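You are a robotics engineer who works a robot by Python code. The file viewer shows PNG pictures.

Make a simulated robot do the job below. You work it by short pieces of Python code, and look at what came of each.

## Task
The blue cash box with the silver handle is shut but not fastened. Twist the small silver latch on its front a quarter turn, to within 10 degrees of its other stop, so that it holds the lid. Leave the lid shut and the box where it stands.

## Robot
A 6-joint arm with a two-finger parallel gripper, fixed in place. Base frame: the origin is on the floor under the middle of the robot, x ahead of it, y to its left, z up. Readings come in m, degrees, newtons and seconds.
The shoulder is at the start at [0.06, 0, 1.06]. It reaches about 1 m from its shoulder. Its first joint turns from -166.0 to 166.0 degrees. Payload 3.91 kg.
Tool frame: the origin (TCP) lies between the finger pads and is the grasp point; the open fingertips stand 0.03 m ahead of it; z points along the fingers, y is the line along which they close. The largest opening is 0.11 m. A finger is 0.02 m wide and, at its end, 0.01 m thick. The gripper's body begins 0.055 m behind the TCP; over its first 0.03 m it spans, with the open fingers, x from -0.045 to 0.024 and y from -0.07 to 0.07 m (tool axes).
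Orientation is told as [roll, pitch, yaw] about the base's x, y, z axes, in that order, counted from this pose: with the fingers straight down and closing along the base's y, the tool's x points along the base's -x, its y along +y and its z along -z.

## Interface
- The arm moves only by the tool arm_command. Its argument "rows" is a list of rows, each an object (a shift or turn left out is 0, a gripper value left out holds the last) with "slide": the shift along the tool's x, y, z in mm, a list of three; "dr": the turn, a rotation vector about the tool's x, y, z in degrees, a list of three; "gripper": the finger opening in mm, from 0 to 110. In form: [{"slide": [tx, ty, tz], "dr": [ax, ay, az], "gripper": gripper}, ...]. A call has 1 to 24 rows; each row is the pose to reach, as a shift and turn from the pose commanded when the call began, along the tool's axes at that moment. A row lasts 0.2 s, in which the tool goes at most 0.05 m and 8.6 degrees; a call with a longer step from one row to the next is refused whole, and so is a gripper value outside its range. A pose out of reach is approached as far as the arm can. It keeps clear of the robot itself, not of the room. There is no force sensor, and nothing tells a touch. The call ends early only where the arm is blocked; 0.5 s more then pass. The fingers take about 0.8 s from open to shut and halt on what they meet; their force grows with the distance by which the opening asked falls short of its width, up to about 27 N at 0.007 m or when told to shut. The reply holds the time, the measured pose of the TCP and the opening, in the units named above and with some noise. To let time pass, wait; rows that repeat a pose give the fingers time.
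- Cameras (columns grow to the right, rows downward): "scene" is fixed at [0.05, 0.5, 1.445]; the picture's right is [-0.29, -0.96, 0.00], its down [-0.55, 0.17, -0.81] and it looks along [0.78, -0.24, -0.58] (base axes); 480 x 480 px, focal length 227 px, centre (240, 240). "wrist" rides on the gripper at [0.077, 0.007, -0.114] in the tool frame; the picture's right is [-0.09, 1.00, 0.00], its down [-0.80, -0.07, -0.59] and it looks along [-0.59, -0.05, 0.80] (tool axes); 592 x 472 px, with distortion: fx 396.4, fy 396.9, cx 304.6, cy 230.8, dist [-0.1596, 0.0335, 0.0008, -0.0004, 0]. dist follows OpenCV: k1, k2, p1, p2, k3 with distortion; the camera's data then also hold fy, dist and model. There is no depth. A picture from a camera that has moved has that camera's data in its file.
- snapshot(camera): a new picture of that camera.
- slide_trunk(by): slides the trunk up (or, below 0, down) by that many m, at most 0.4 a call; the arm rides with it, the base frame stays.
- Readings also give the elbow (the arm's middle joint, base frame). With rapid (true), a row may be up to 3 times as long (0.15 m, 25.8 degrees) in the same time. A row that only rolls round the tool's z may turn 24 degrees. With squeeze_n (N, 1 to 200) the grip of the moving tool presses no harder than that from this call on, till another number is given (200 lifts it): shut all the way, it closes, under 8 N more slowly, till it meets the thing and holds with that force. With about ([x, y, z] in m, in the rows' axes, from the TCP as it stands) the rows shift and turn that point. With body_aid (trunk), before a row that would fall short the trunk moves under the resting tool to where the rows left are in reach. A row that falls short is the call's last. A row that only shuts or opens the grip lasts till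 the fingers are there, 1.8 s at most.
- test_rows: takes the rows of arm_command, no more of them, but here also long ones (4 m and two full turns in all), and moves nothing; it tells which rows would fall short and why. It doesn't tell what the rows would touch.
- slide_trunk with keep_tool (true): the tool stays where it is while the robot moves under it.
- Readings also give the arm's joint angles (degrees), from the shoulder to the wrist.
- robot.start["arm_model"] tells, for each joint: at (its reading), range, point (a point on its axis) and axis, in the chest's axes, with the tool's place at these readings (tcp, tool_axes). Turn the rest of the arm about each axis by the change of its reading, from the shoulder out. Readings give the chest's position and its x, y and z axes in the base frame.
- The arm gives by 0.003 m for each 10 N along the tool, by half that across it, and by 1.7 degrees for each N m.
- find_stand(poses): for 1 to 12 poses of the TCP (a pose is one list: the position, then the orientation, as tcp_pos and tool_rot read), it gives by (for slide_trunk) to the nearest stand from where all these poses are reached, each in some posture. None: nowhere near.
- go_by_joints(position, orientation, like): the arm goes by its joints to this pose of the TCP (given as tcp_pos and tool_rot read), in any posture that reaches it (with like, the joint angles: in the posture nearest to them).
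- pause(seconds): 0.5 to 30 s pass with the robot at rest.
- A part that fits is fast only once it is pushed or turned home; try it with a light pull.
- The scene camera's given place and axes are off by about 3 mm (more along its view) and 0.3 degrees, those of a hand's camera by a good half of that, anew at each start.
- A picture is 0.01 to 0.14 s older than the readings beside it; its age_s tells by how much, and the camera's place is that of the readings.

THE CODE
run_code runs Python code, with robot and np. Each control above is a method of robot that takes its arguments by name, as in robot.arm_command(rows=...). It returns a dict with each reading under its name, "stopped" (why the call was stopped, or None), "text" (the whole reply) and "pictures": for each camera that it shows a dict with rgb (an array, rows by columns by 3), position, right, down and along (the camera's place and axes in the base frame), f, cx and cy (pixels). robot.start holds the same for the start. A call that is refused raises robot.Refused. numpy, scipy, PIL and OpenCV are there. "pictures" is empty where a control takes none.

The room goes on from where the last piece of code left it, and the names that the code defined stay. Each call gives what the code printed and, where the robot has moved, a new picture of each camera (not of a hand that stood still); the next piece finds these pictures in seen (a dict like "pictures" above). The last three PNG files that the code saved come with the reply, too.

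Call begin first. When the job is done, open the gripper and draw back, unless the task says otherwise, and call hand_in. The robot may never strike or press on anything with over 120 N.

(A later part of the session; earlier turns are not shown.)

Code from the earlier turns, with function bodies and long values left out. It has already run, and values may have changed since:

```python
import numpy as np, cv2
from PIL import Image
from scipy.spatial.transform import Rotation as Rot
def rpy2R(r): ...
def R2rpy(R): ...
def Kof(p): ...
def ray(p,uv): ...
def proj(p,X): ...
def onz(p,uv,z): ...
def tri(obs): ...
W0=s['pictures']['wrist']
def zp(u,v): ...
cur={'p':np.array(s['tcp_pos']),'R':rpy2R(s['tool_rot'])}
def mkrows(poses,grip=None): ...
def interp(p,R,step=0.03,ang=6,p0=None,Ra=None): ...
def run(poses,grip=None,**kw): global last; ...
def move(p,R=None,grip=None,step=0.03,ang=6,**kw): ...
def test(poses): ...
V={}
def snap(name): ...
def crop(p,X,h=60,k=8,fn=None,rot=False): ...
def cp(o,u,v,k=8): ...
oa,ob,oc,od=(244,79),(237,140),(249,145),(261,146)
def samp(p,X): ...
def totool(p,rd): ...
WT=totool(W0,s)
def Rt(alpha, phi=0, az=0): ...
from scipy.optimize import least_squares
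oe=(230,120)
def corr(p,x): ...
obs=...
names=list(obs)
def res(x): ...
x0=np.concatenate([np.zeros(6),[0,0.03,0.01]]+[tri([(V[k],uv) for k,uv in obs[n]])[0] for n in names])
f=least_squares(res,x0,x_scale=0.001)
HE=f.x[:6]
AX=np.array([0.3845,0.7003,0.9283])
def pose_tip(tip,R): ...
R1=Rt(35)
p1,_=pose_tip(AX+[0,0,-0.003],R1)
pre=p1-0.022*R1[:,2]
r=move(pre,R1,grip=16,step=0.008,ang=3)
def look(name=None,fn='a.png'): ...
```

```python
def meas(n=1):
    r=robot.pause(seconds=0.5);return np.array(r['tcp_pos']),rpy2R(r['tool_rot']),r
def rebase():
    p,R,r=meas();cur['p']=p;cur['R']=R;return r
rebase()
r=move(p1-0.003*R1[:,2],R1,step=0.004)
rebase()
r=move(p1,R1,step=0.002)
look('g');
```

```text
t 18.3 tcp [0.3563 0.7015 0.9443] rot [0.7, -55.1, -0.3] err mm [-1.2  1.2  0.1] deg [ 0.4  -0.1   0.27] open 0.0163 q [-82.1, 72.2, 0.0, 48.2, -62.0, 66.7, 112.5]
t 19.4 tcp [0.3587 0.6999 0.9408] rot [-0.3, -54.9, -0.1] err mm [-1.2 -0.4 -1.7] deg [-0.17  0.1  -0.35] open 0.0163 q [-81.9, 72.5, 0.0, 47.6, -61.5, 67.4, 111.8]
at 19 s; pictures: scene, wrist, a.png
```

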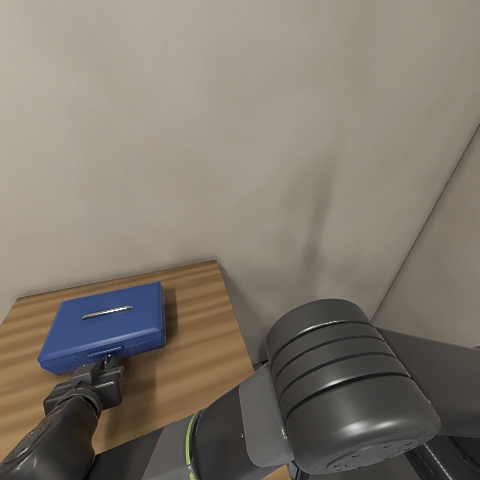

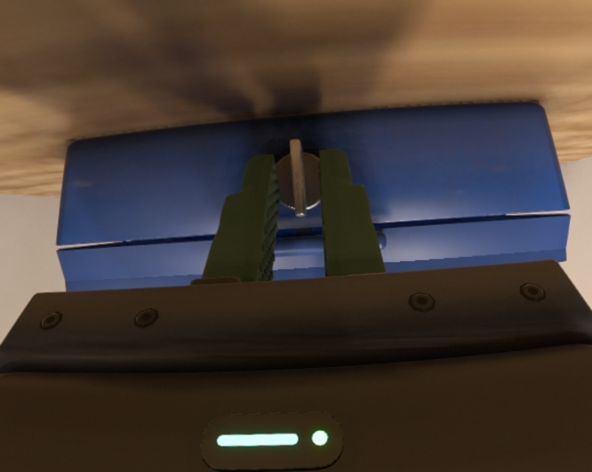

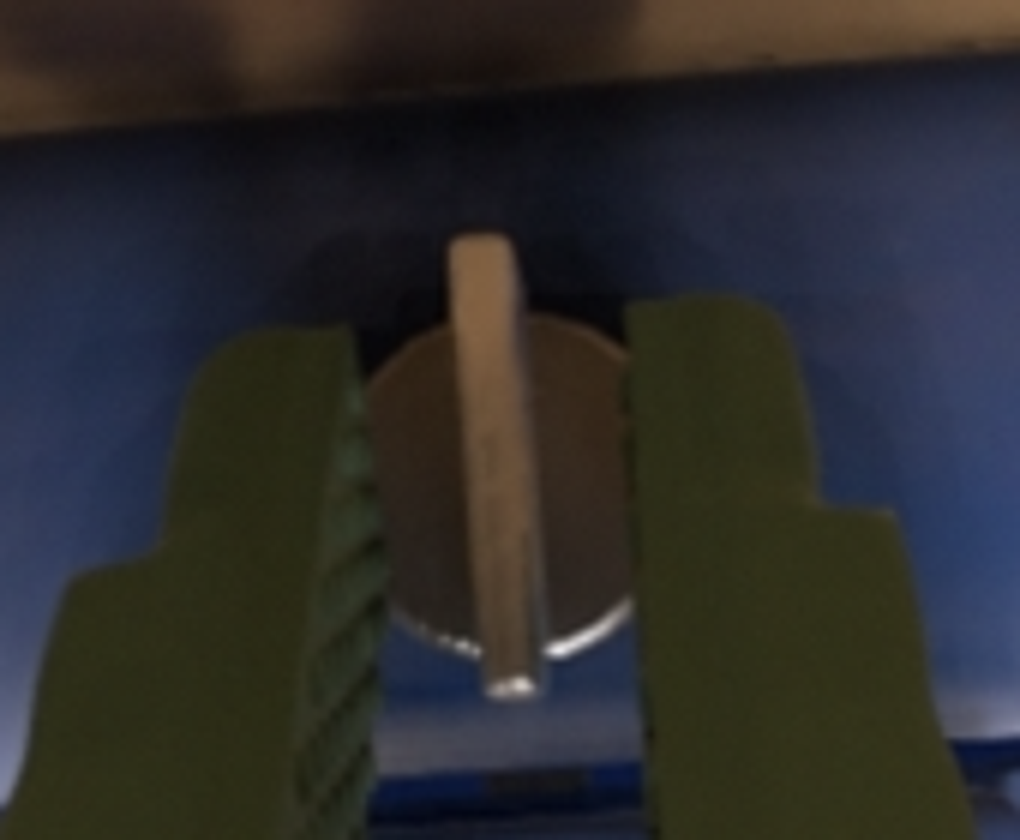

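```python
r=run([(cur['p'],cur['R'])],grip=0,squeeze_n=10)
r=robot.pause(seconds=0.7);print(r['opening'],r['tcp_pos'])
look('h','a.png')
G0=(cur['p'].copy(),cur['R'].copy())
def about(pose,th):
    Q=Rot.from_euler('x',th,degrees=True).as_matrix()
    return AX+Q@(pose[0]-AX),Q@pose[1]
r=run([about(G0,t) for t in [2,4,6,8]])
look('i','b.png');
```

```text
t 21.1 tcp [0.3588 0.6994 0.9404] rot [-0.2, -54.9, 0.0] err mm [-1.1 -0.9 -2.1] deg [-0.11  0.1  -0.16] open 0.0042 q [-81.9, 72.4, 0.0, 47.9, -61.6, 67.1, 112.0]
0.0042 [0.3588, 0.6994, 0.9404]
t 22.9 tcp [0.3591 0.6987 0.943 ] rot [13.4, -54.4, -10.9] err mm [-0.8  0.4  0.6] deg [-0.25 -0.14  0.04] open 0.0042 q [-81.3, 70.0, 0.0, 54.1, -66.0, 60.9, 122.9]
at 23 s; pictures: scene, wrist, a.png, b.png
```

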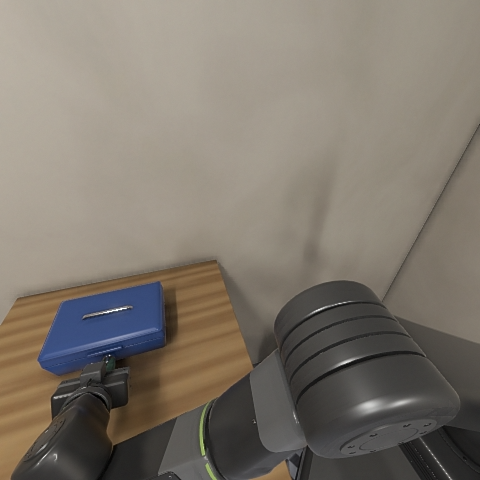

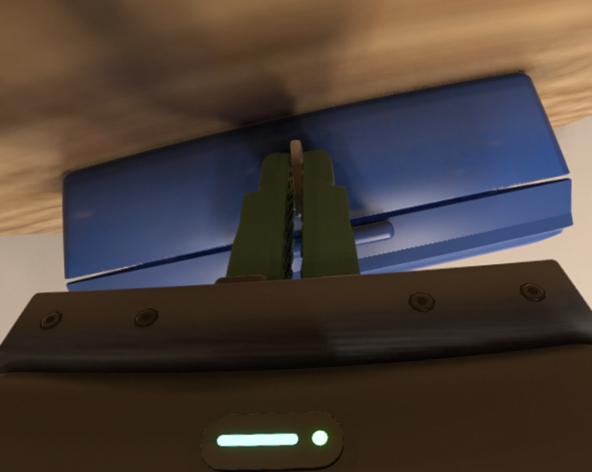

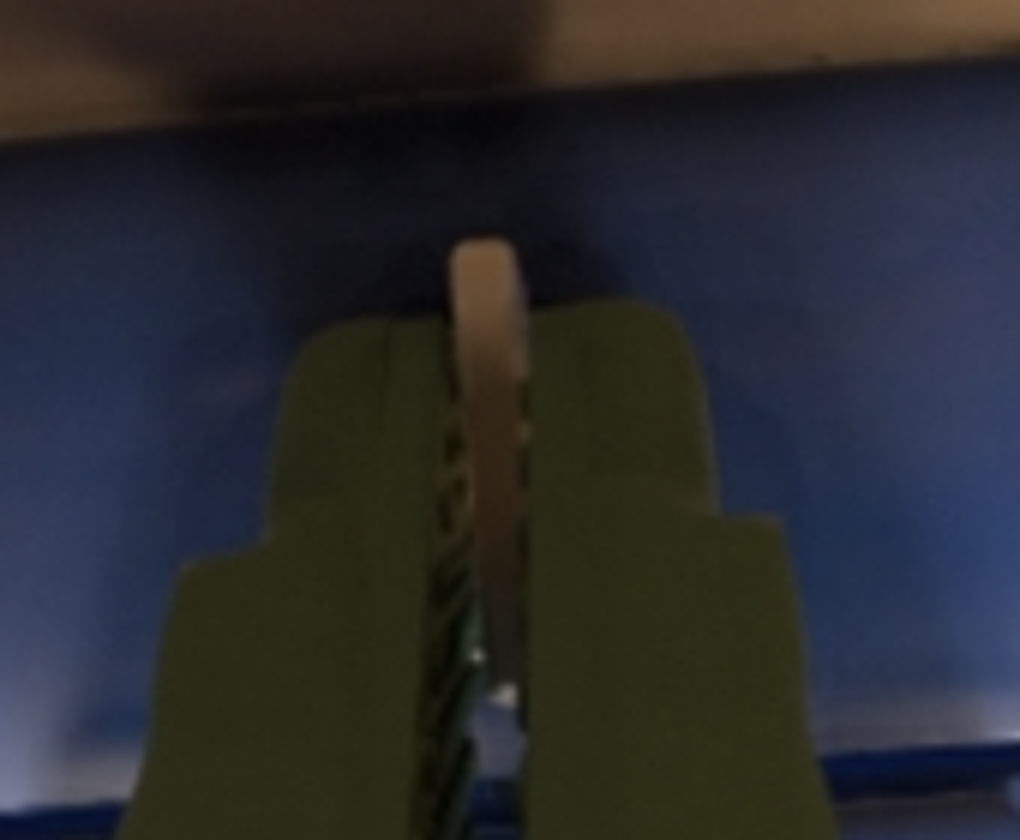

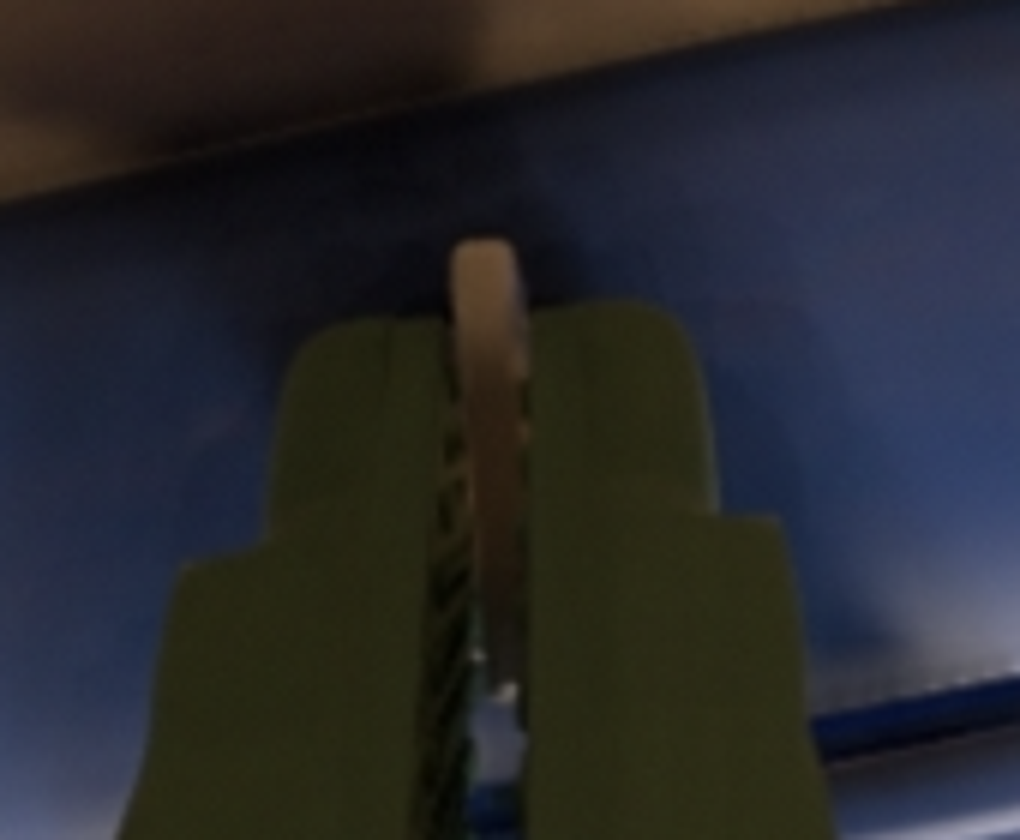

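```python
Gm=(np.array([0.3588,0.6994,0.9404]),rpy2R([-0.2,-54.9,0.0]))
test([about(G0,t) for t in range(12,60,4)])
G1=(G0[0]+np.array([0,-0.0005,-0.0015]),G0[1])
r=run([about(G1,t) for t in [11,14,17,20,22,24]])
print('dev from ideal',(np.array(r['tcp_pos'])-about(Gm,24)[0])*1000)
look('j','b.png');
```

```text
would fall short: row 9, 10, 11, 12 (row 9: joint 6 at its end (1 is at the shoulder); short by 0.003 m and 6.0 degrees; another posture of the arm reaches the last pose; with body_aid the robot looks for a place from which the rows are in reach)
t 24.3 tcp [0.3589 0.6937 0.94  ] rot [37.5, -48.9, -29.9] err mm [-1.  -1.   0.3] deg [-0.41 -0.29  0.01] open 0.0042 q [-79.7, 67.0, 0.0, 63.8, -78.8, 51.5, 147.6]
dev from ideal [ 0.1    -0.8563  1.0122]
at 24 s; pictures: scene, wrist, b.png
```

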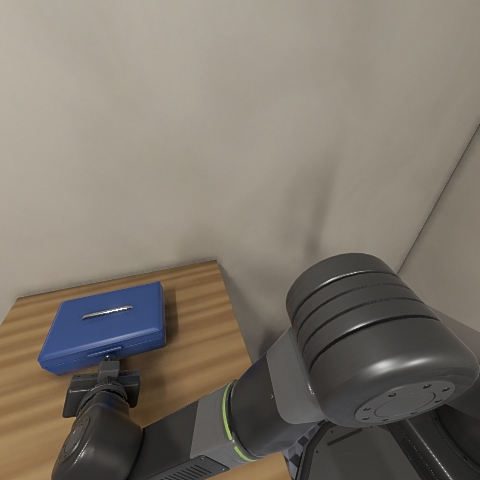

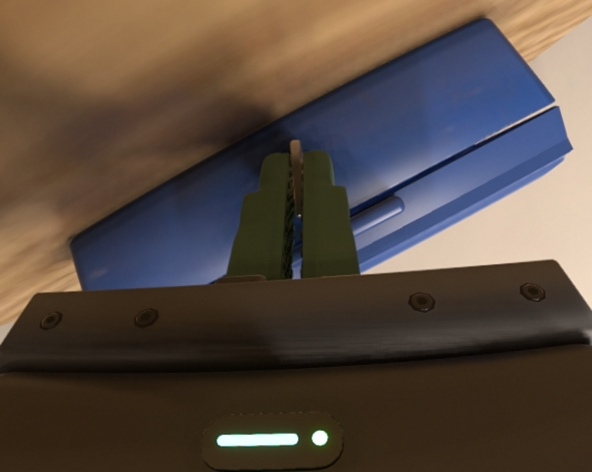

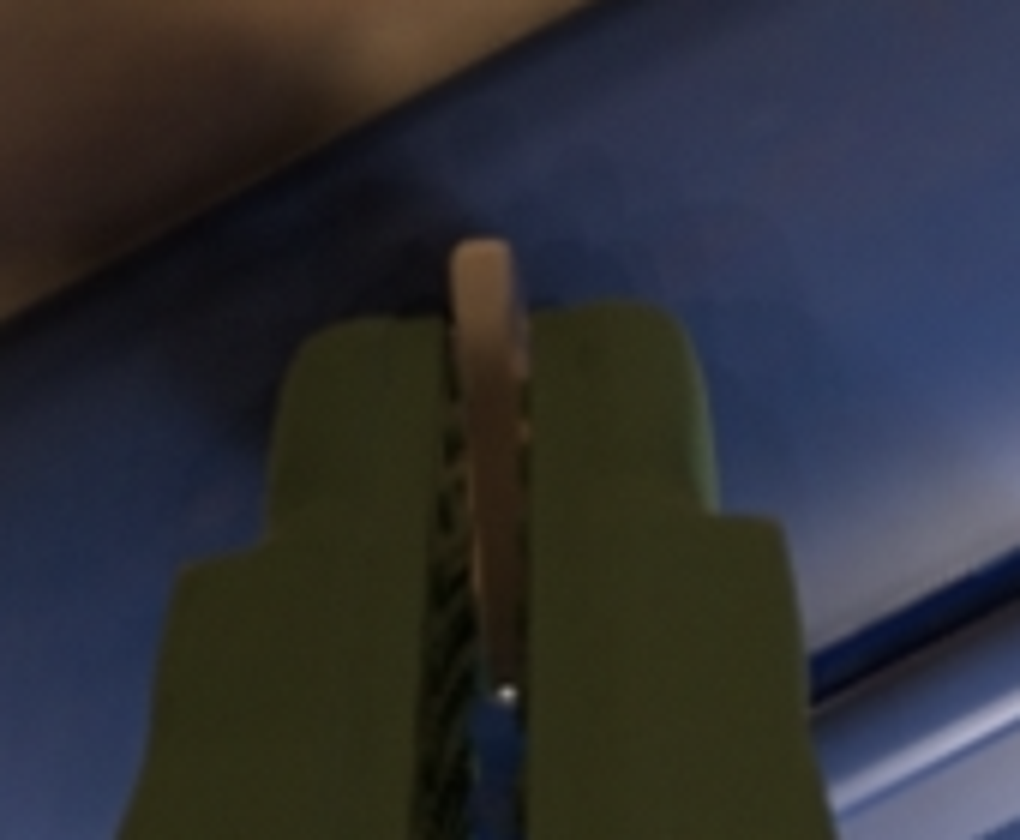

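```python
G2=(G0[0]+np.array([0,0,-0.002]),G0[1])
r=run([about(G2,t) for t in [27,30,33,36]])
print('dev from ideal',(np.array(r['tcp_pos'])-about(Gm,36)[0])*1000)
r=run([(cur['p'],cur['R'])],grip=16)
robot.pause(seconds=0.5)
r=move(cur['p']-0.03*cur['R'][:,2],step=0.008)
look('k','b.png');
```

```text
t 25.5 tcp [0.3595 0.6908 0.9389] rot [51.9, -41.7, -40.2] err mm [-0.4 -2.3  0.7] deg [-0.02 -0.24 -0.06] open 0.0042 q [-77.9, 65.8, 0.0, 69.8, -92.7, 47.2, 169.5]
dev from ideal [ 0.7    -1.6597  1.3399]
t 26.5 tcp [0.3581 0.6916 0.9392] rot [51.8, -41.7, -40.2] err mm [-1.8 -1.5  1. ] deg [-0.07 -0.19 -0.13] open 0.0157 q [-77.9, 65.9, 0.0, 69.6, -92.6, 47.3, 169.4]
t 28.3 tcp [0.3343 0.682  0.9531] rot [51.8, -41.7, -40.2] err mm [-1.1 -1.   1. ] deg [-0.07 -0.19 -0.13] open 0.0157 q [-80.0, 63.2, 0.0, 73.2, -91.9, 48.7, 170.5]
at 28 s; pictures: scene, wrist, b.png
```

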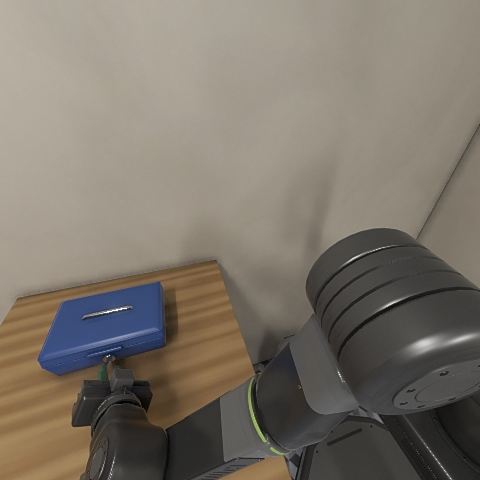

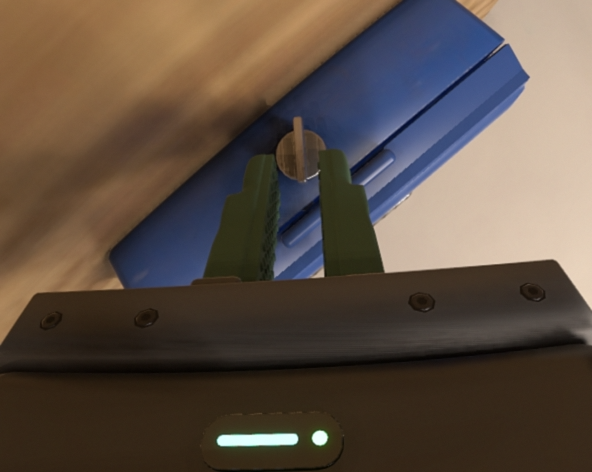

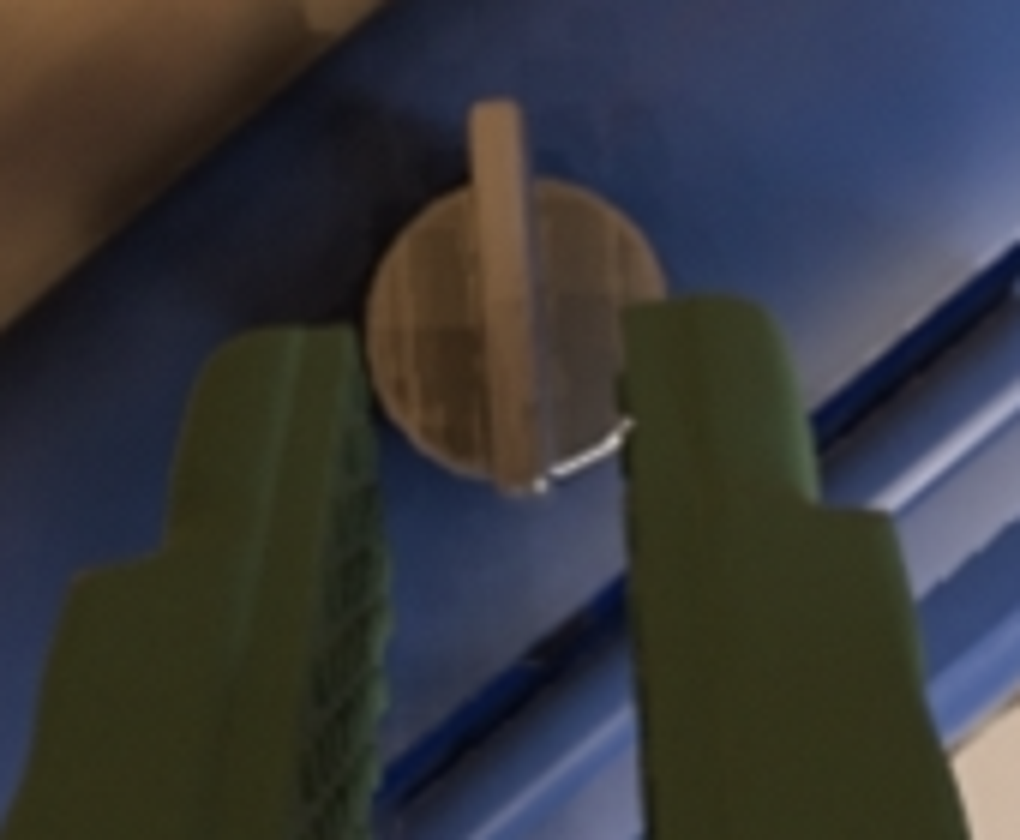

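```python
def c6(u,v): return (215+(u+.5)/6-.5,100+(v+.5)/6-.5)
def onx(p,uv,x):
    o,d=ray(corr(p,HE),uv);return o+d*(x-o[0])/d[0]
def wing(p,a,b):
    A=onx(p,a,0.3767);B=onx(p,b,0.3767);d=A-B
    print('centre',(A+B)/2,'len',np.linalg.norm(d),'angle',np.degrees(np.arctan2(-d[1],d[2])))
wing(V['f'],c6(510,488),c6(482,84));wing(V['g'],c6(512,685),c6(482,237));wing(V['k'],c6(518,485),c6(495,102))
r=move([0.30,0.69,1.02],Rt(35,20),step=0.015)
P=[(cur['p'],Rt(35,ph)) for ph in np.linspace(20,-146,13)[1:]]
test(P)
```

```text
centre [0.3767 0.7002 0.9284] len 0.029150059501035254 angle 0.24206814219644832
centre [0.3767 0.7003 0.9293] len 0.02888557292678732 angle 0.321257693229439
centre [0.3767 0.7004 0.9292] len 0.02892273777603317 angle 36.57313367802829
t 30.0 tcp [0.2979 0.6907 1.0196] rot [25.8, -50.3, -32.2] err mm [-2.1  0.7 -0.4] deg [-0.11  0.11  0.02] open 0.0157 q [-87.0, 64.0, 0.0, 51.9, -58.6, 73.3, 130.3]
every row is in reach
at 30 s; pictures: scene, wrist
```

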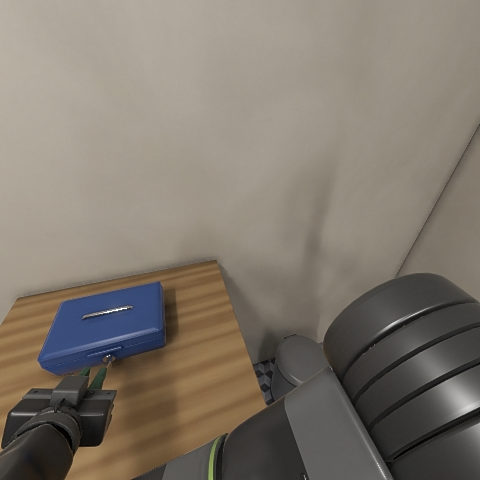

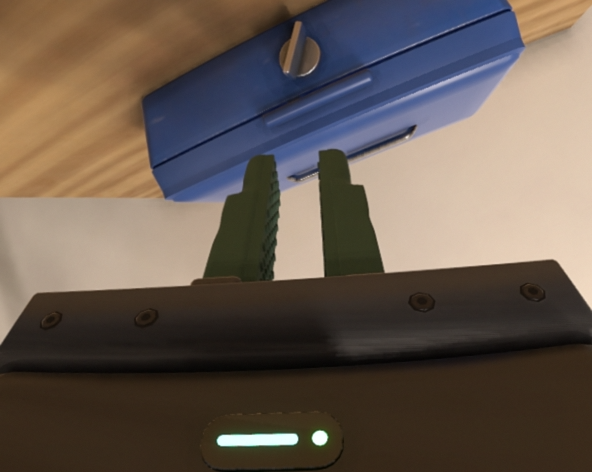

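```python
r=run(P)
M=np.array([0.3812,0.7003,0.9288])
def pose2(phi,back=0,al=25):
    R=Rt(al,phi-180);return M+(0.003-0.03-back)*R[:,2],R
pp,RR=pose2(36.5,0.03)
Q=interp(pp,RR,0.015,4);test(Q)
r=run(Q,grip=18)
test([pose2(36.5,0)]+[pose2(t) for t in range(42,100,6)])
look('l','b.png');
```

```text
t 32.9 tcp [0.2984 0.6892 1.0199] rot [-38.6, 43.2, 130.3] err mm [-1.6 -0.8 -0.1] deg [-0.33 -0.27 -0.08] open 0.0157 q [-86.9, 64.1, 0.0, 52.1, -58.9, 73.2, -35.6]
every row is in reach
t 34.3 tcp [0.3291 0.7006 0.9535] rot [-51.8, 47.1, 119.7] err mm [-0.4  0.3  0.6] deg [-0.33 -0.1  -0.11] open 0.0179 q [-84.9, 73.2, 0.0, 50.6, -71.2, 72.7, -23.9]
every row is in reach
at 34 s; pictures: scene, wrist, b.png
```

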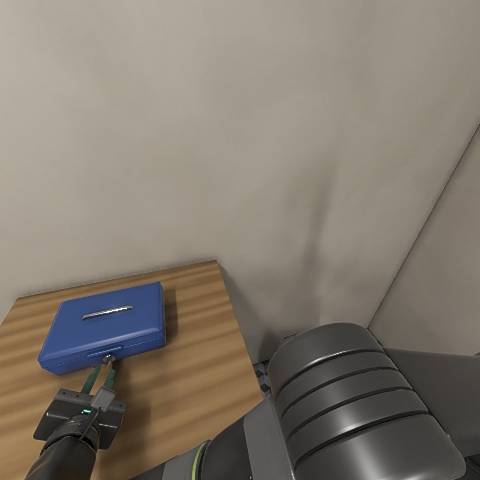

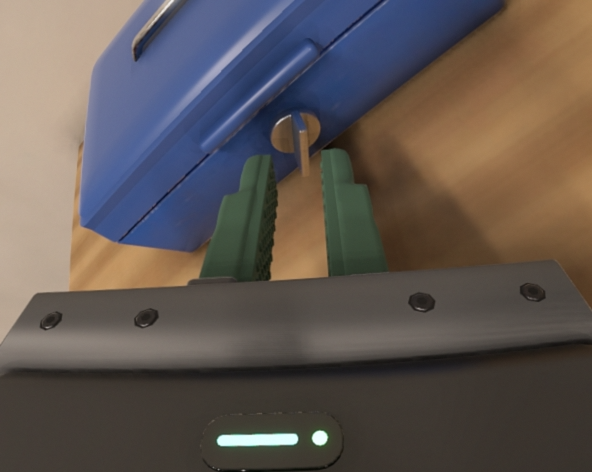

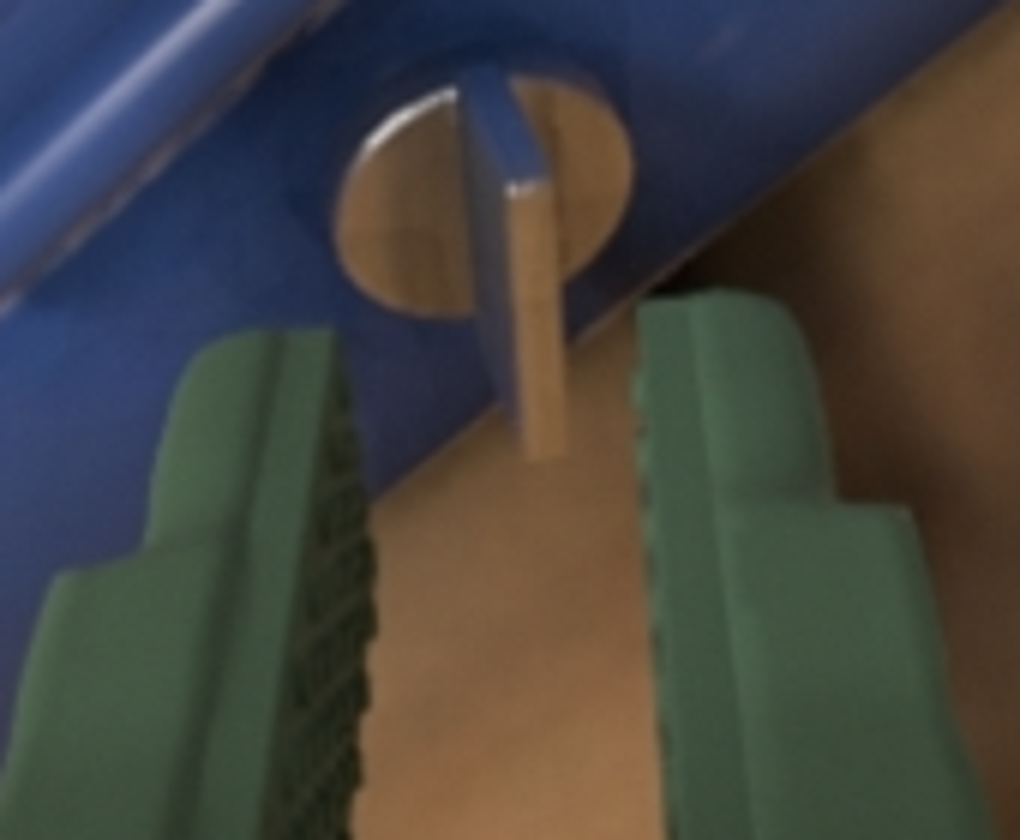

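```python
print(tri([(corr(V['k'],HE),c6(518,485)),(corr(V['l'],HE),c6(528,186))]),tri([(corr(V['k'],HE),c6(495,102)),(corr(V['l'],HE),c6(545,457))]))
wing(V['l'],c6(528,186),c6(545,457))
r=move(*pose2(36.5,0.012),grip=14,step=0.005)
r=move(*pose2(36.5,0.0),step=0.003)
look('m','b.png');
```

```text
(array([0.3761, 0.6917, 0.9409]), [array([-0.1,  0. ]), array([-0.1,  0. ])]) (array([0.3757, 0.7087, 0.9178]), [array([-0.4,  0.1]), array([-0.4,  0.2])])
centre [0.3767 0.7004 0.9285] len 0.02921261331136709 angle 35.87095740849995
t 35.5 tcp [0.3462 0.7016 0.9453] rot [-51.8, 47.3, 119.7] err mm [0.3 1.3 0. ] deg [-0.5  -0.2  -0.11] open 0.0135 q [-83.6, 74.2, 0.0, 49.6, -71.8, 71.7, -24.3]
t 36.6 tcp [0.3559 0.701  0.9408] rot [-51.7, 47.3, 119.6] err mm [-0.8  0.7  0.6] deg [-0.53 -0.14 -0.28] open 0.0135 q [-82.7, 74.9, 0.0, 49.1, -72.3, 71.0, -24.4]
at 37 s; pictures: scene, wrist, b.png
```

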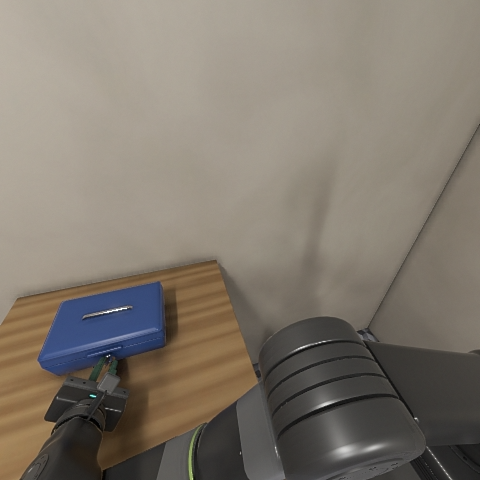

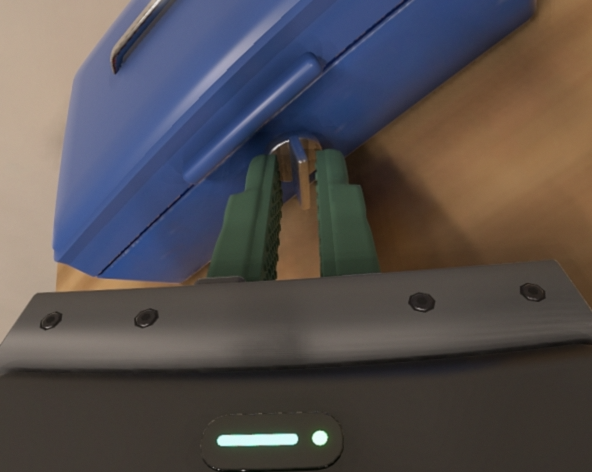

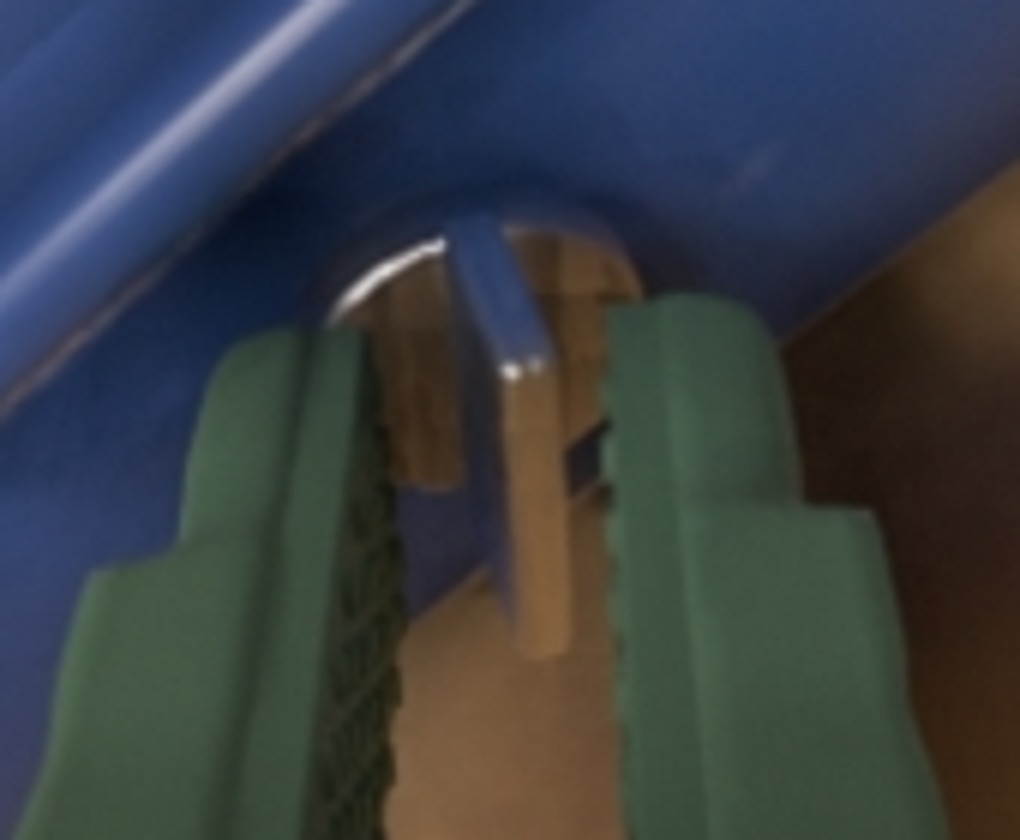

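```python
M=M+np.array([0.0005,-0.0008,-0.0008])
r=run([pose2(36.5)])
r=run([pose2(36.5)],grip=0,squeeze_n=8)
r=robot.pause(seconds=0.5);print(r['opening'])
look('n','a.png')
r=run([pose2(t) for t in np.arange(39,66.1,3)])
look('o','b.png');
```

```text
t 37.1 tcp [0.3567 0.6989 0.9404] rot [-51.7, 47.4, 119.7] err mm [-0.5 -0.6  1. ] deg [-0.62 -0.19 -0.18] open 0.0135 q [-82.6, 74.8, 0.0, 49.5, -72.4, 70.8, -24.2]
t 38.1 tcp [0.3563 0.699  0.9406] rot [-52.4, 47.1, 119.5] err mm [-0.9 -0.5  1.2] deg [-0.12 -0.46  0.13] open 0.0064 q [-82.6, 74.7, 0.0, 49.9, -73.0, 70.5, -23.5]
0.0063
t 41.0 tcp [0.3568 0.6989 0.9401] rot [-63.0, 22.1, 100.8] err mm [-0.4 -0.6  0.7] deg [-0.45 -0.13  0.16] open 0.0082 q [-82.6, 74.6, 0.0, 49.9, -72.7, 70.4, 5.6]
at 41 s; pictures: scene, wrist, a.png, b.png
```

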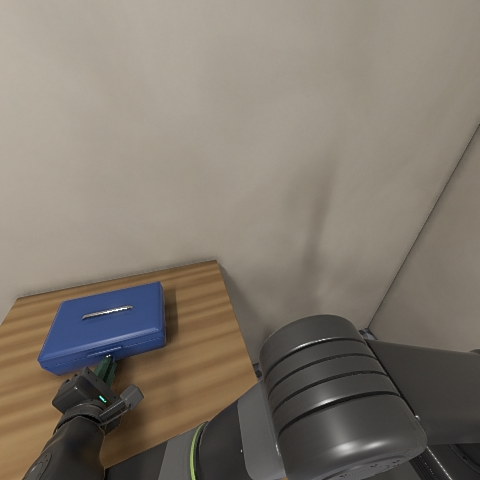

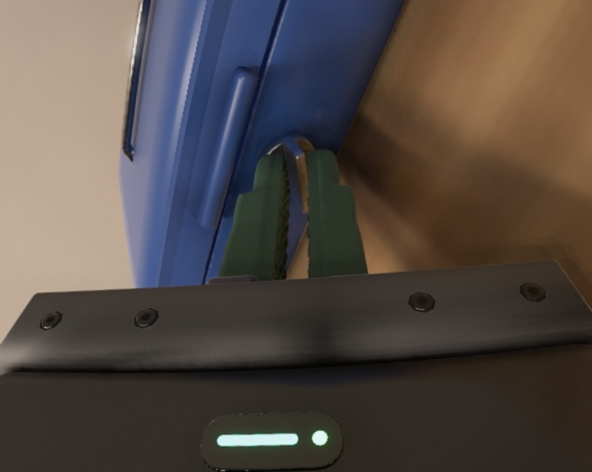

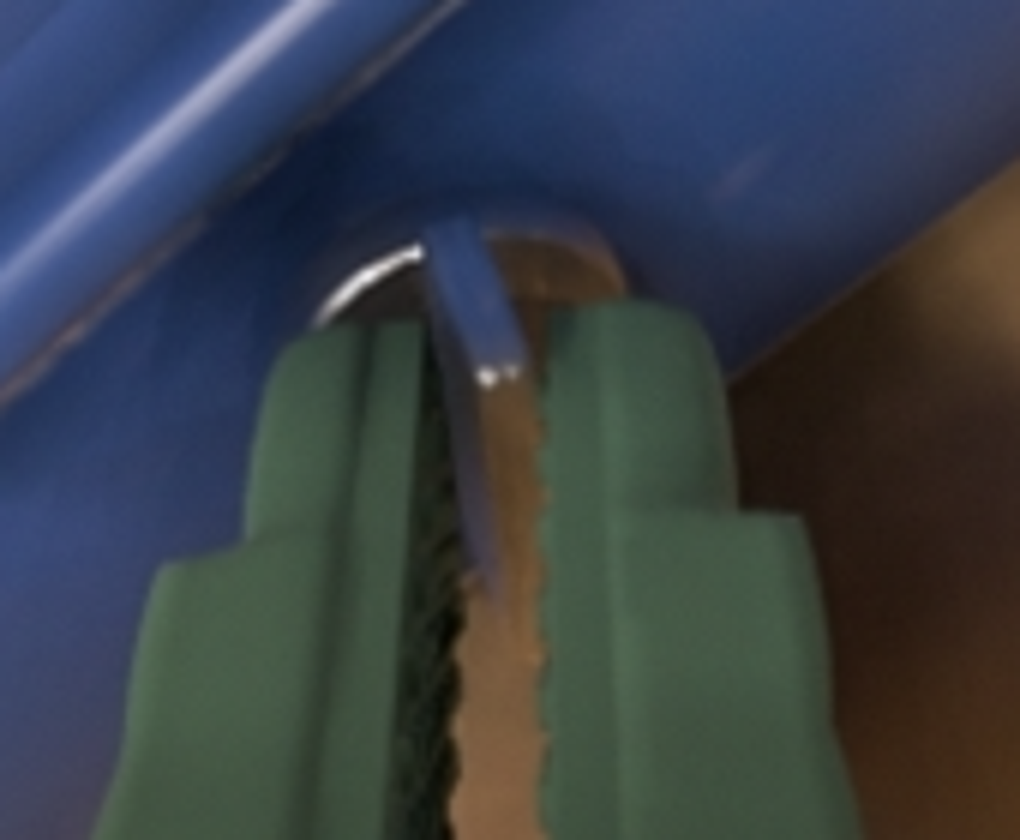

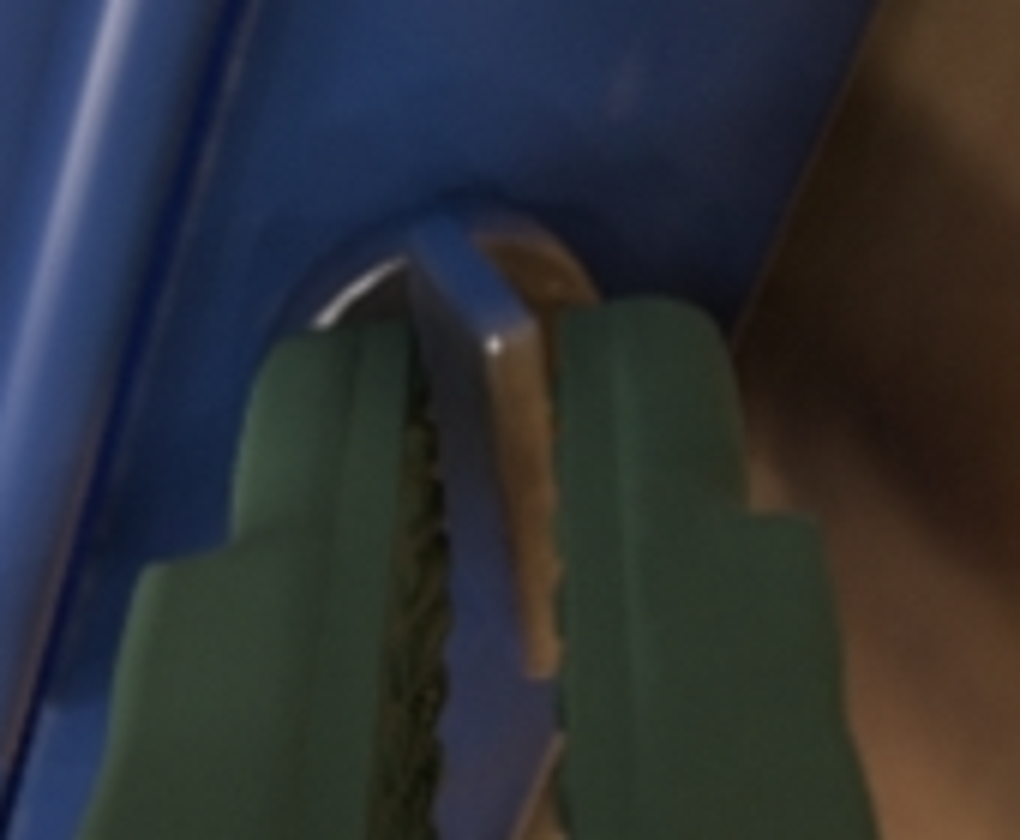

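```python
wing(V['o'],c6(510,338),c6(548,678))
r=run([pose2(t) for t in np.arange(69,84.1,3)])
look('p','a.png')
r=run([pose2(t) for t in [86,88,90]])
look('q','b.png');
```

```text
centre [0.3767 0.7018 0.9274] len 0.029425982858070292 angle 63.7021040496626
t 42.5 tcp [0.3549 0.6986 0.9397] rot [-64.9, 6.0, 92.4] err mm [-2.3 -0.9  0.3] deg [-0.56 -0.04 -0.14] open 0.0076 q [-82.6, 74.8, 0.0, 49.5, -72.4, 70.8, 23.4]
t 43.4 tcp [0.3551 0.6989 0.9396] rot [-65.0, 0.5, 89.8] err mm [-2.1 -0.6  0.2] deg [-0.5  0.  -0.2] open 0.0075 q [-82.6, 74.9, 0.0, 49.3, -72.2, 70.7, 29.3]
at 43 s; pictures: scene, wrist, a.png, b.png
```

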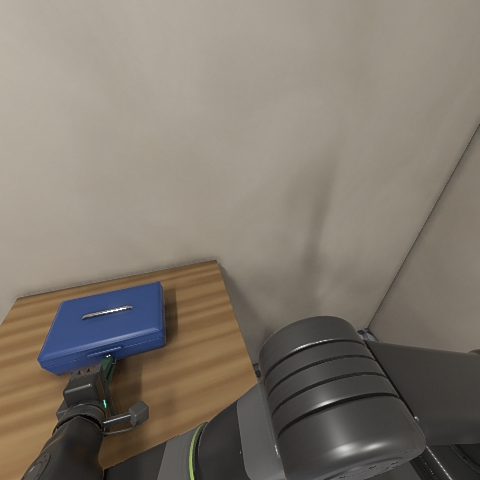

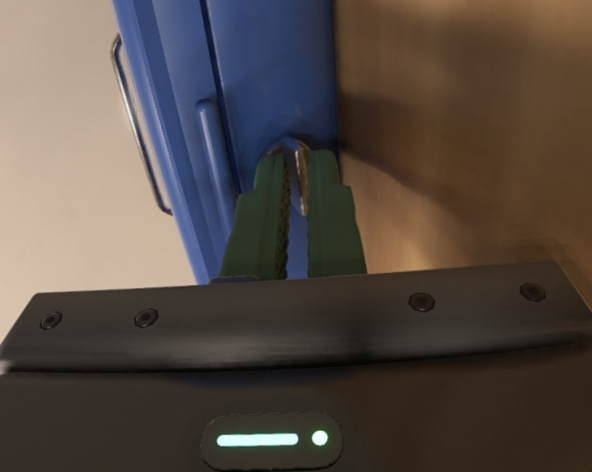

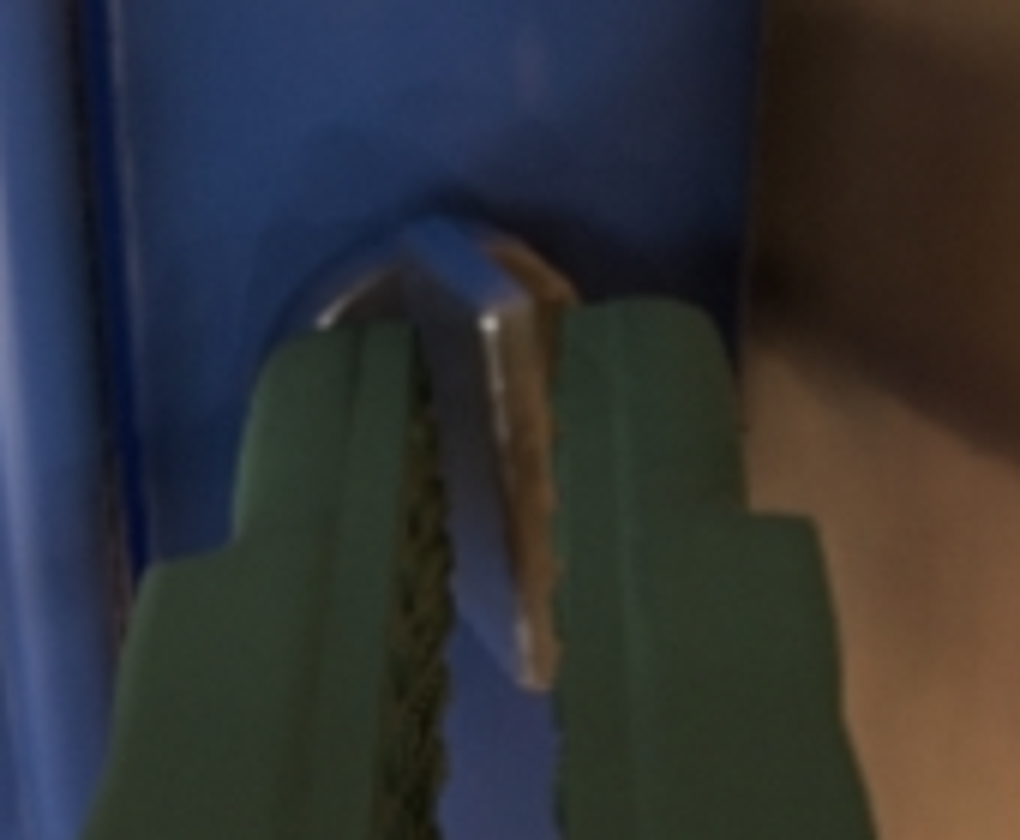

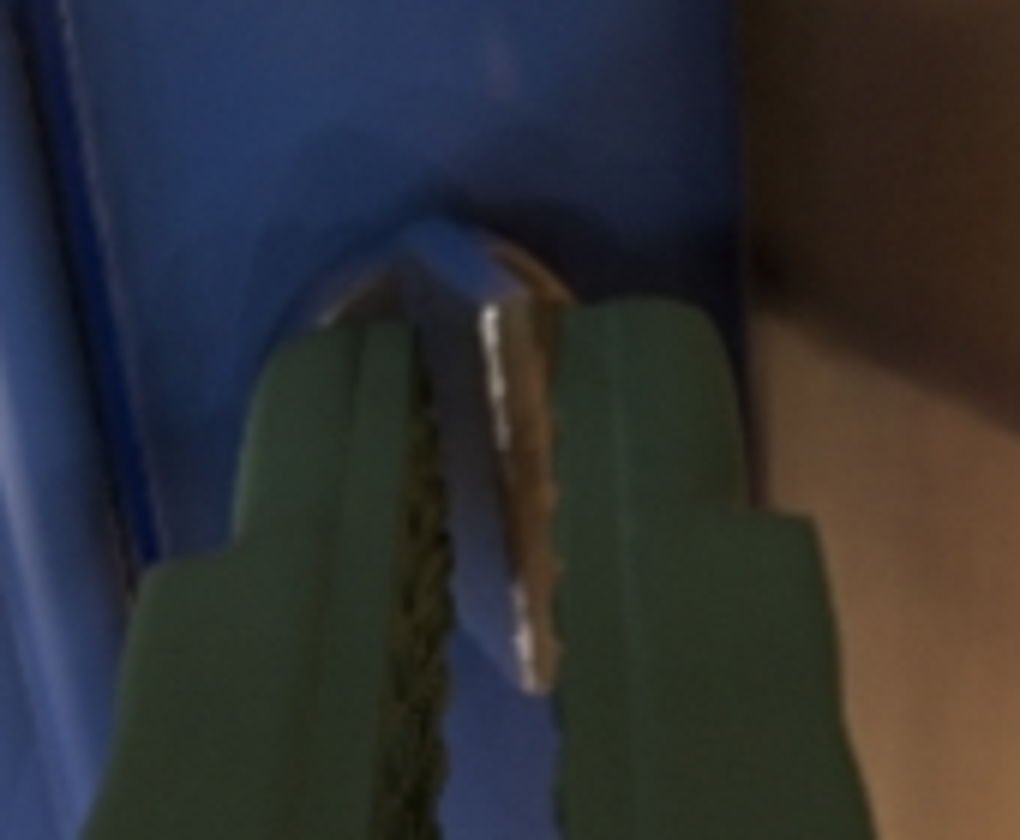

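```python
wing(V['q'],c6(488,308),c6(528,688))
for t in [92,94,96]:
    r=run([pose2(t)])
look('r','b.png');
```

```text
centre [0.3767 0.7018 0.9303] len 0.02825862606851923 angle 89.84760986583561
t 43.8 tcp [0.3549 0.6988 0.9396] rot [-65.0, -1.3, 89.2] err mm [-2.3 -0.7  0.2] deg [-0.51 -0.01  0.05] open 0.0077 q [-82.6, 74.7, 0.0, 49.7, -72.4, 70.5, 31.4]
t 44.3 tcp [0.3549 0.6988 0.9396] rot [-65.0, -3.0, 88.3] err mm [-2.3 -0.7  0.2] deg [-0.63 -0.03 -0.01] open 0.0084 q [-82.6, 74.8, 0.0, 49.5, -72.4, 70.7, 33.2]
t 45.0 tcp [0.355  0.6986 0.9398] rot [-64.8, -5.0, 87.4] err mm [-2.2 -0.9  0.4] deg [-0.43  0.1  -0.05] open 0.0093 q [-82.6, 74.6, 0.0, 49.8, -72.4, 70.5, 35.3]
at 45 s; pictures: scene, wrist, b.png
```

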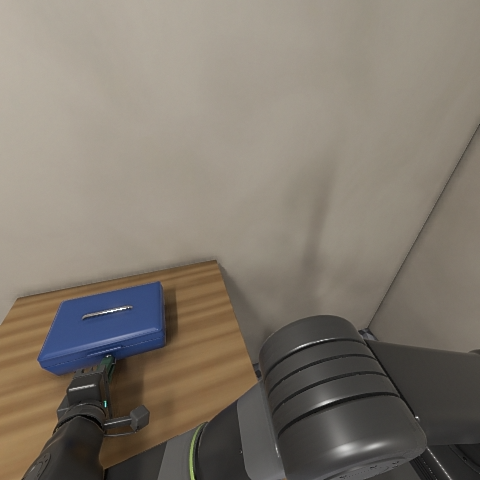

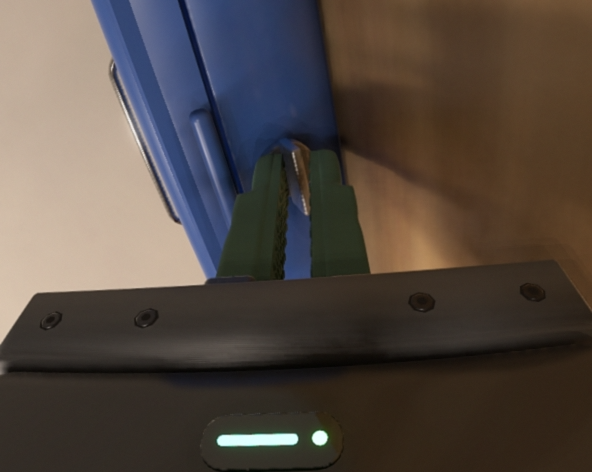

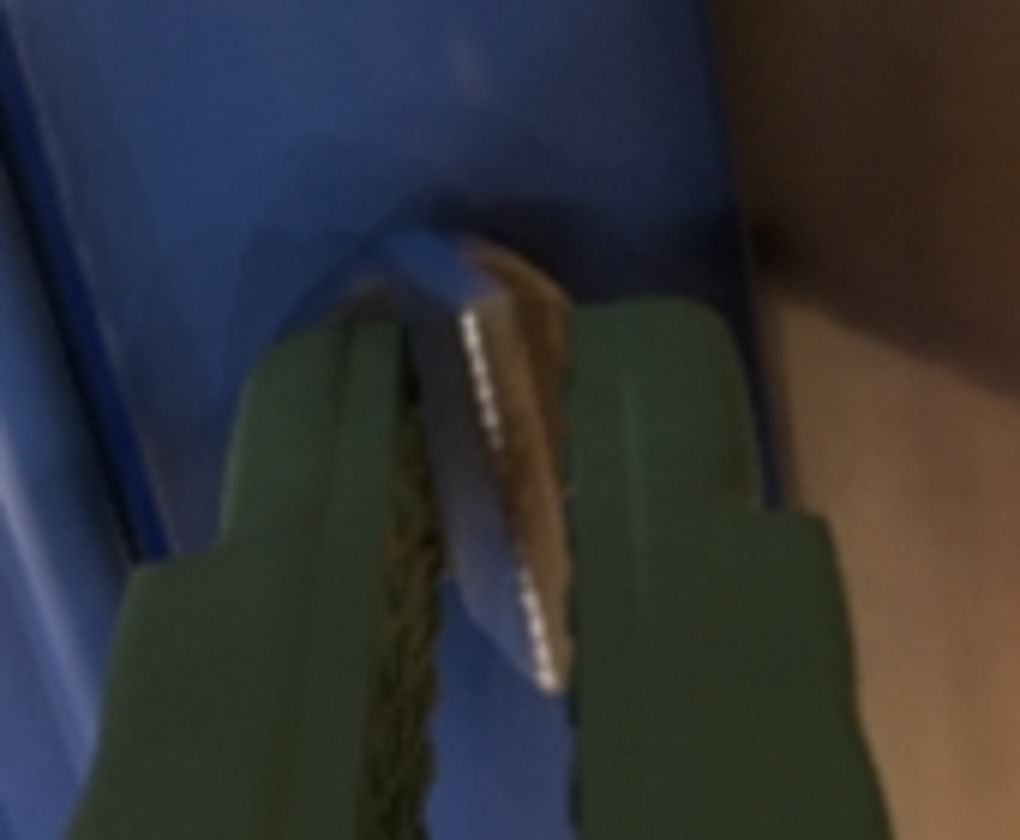

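```python
wing(V['r'],c6(468,312),c6(550,690))
r=run([pose2(94),pose2(92.5)])
r=run([pose2(92.5)],grip=16)
robot.pause(seconds=0.5)
r=move(*pose2(92.5,0.035),step=0.006)
look('s','b.png');
```

```text
centre [0.3767 0.7016 0.9303] len 0.028593882876201498 angle 90.21009120983514
t 45.7 tcp [0.3562 0.6999 0.9408] rot [-65.0, -1.9, 88.9] err mm [-1.   0.4  1.4] deg [-0.37 -0.01 -0.04] open 0.0079 q [-82.6, 74.8, 0.0, 49.5, -72.5, 70.7, 31.9]
t 46.8 tcp [0.357  0.7001 0.9403] rot [-65.2, -2.1, 88.8] err mm [-0.2  0.6  0.9] deg [-0.17 -0.22 -0.15] open 0.0186 q [-82.6, 74.8, 0.0, 49.5, -72.7, 70.6, 32.2]
t 48.9 tcp [0.3244 0.6986 0.955 ] rot [-65.2, -2.1, 88.8] err mm [-1.1 -0.9  0.8] deg [-0.17 -0.22 -0.15] open 0.0156 q [-85.3, 72.8, 0.0, 51.2, -71.3, 72.9, 32.6]
at 49 s; pictures: scene, wrist, b.png
```

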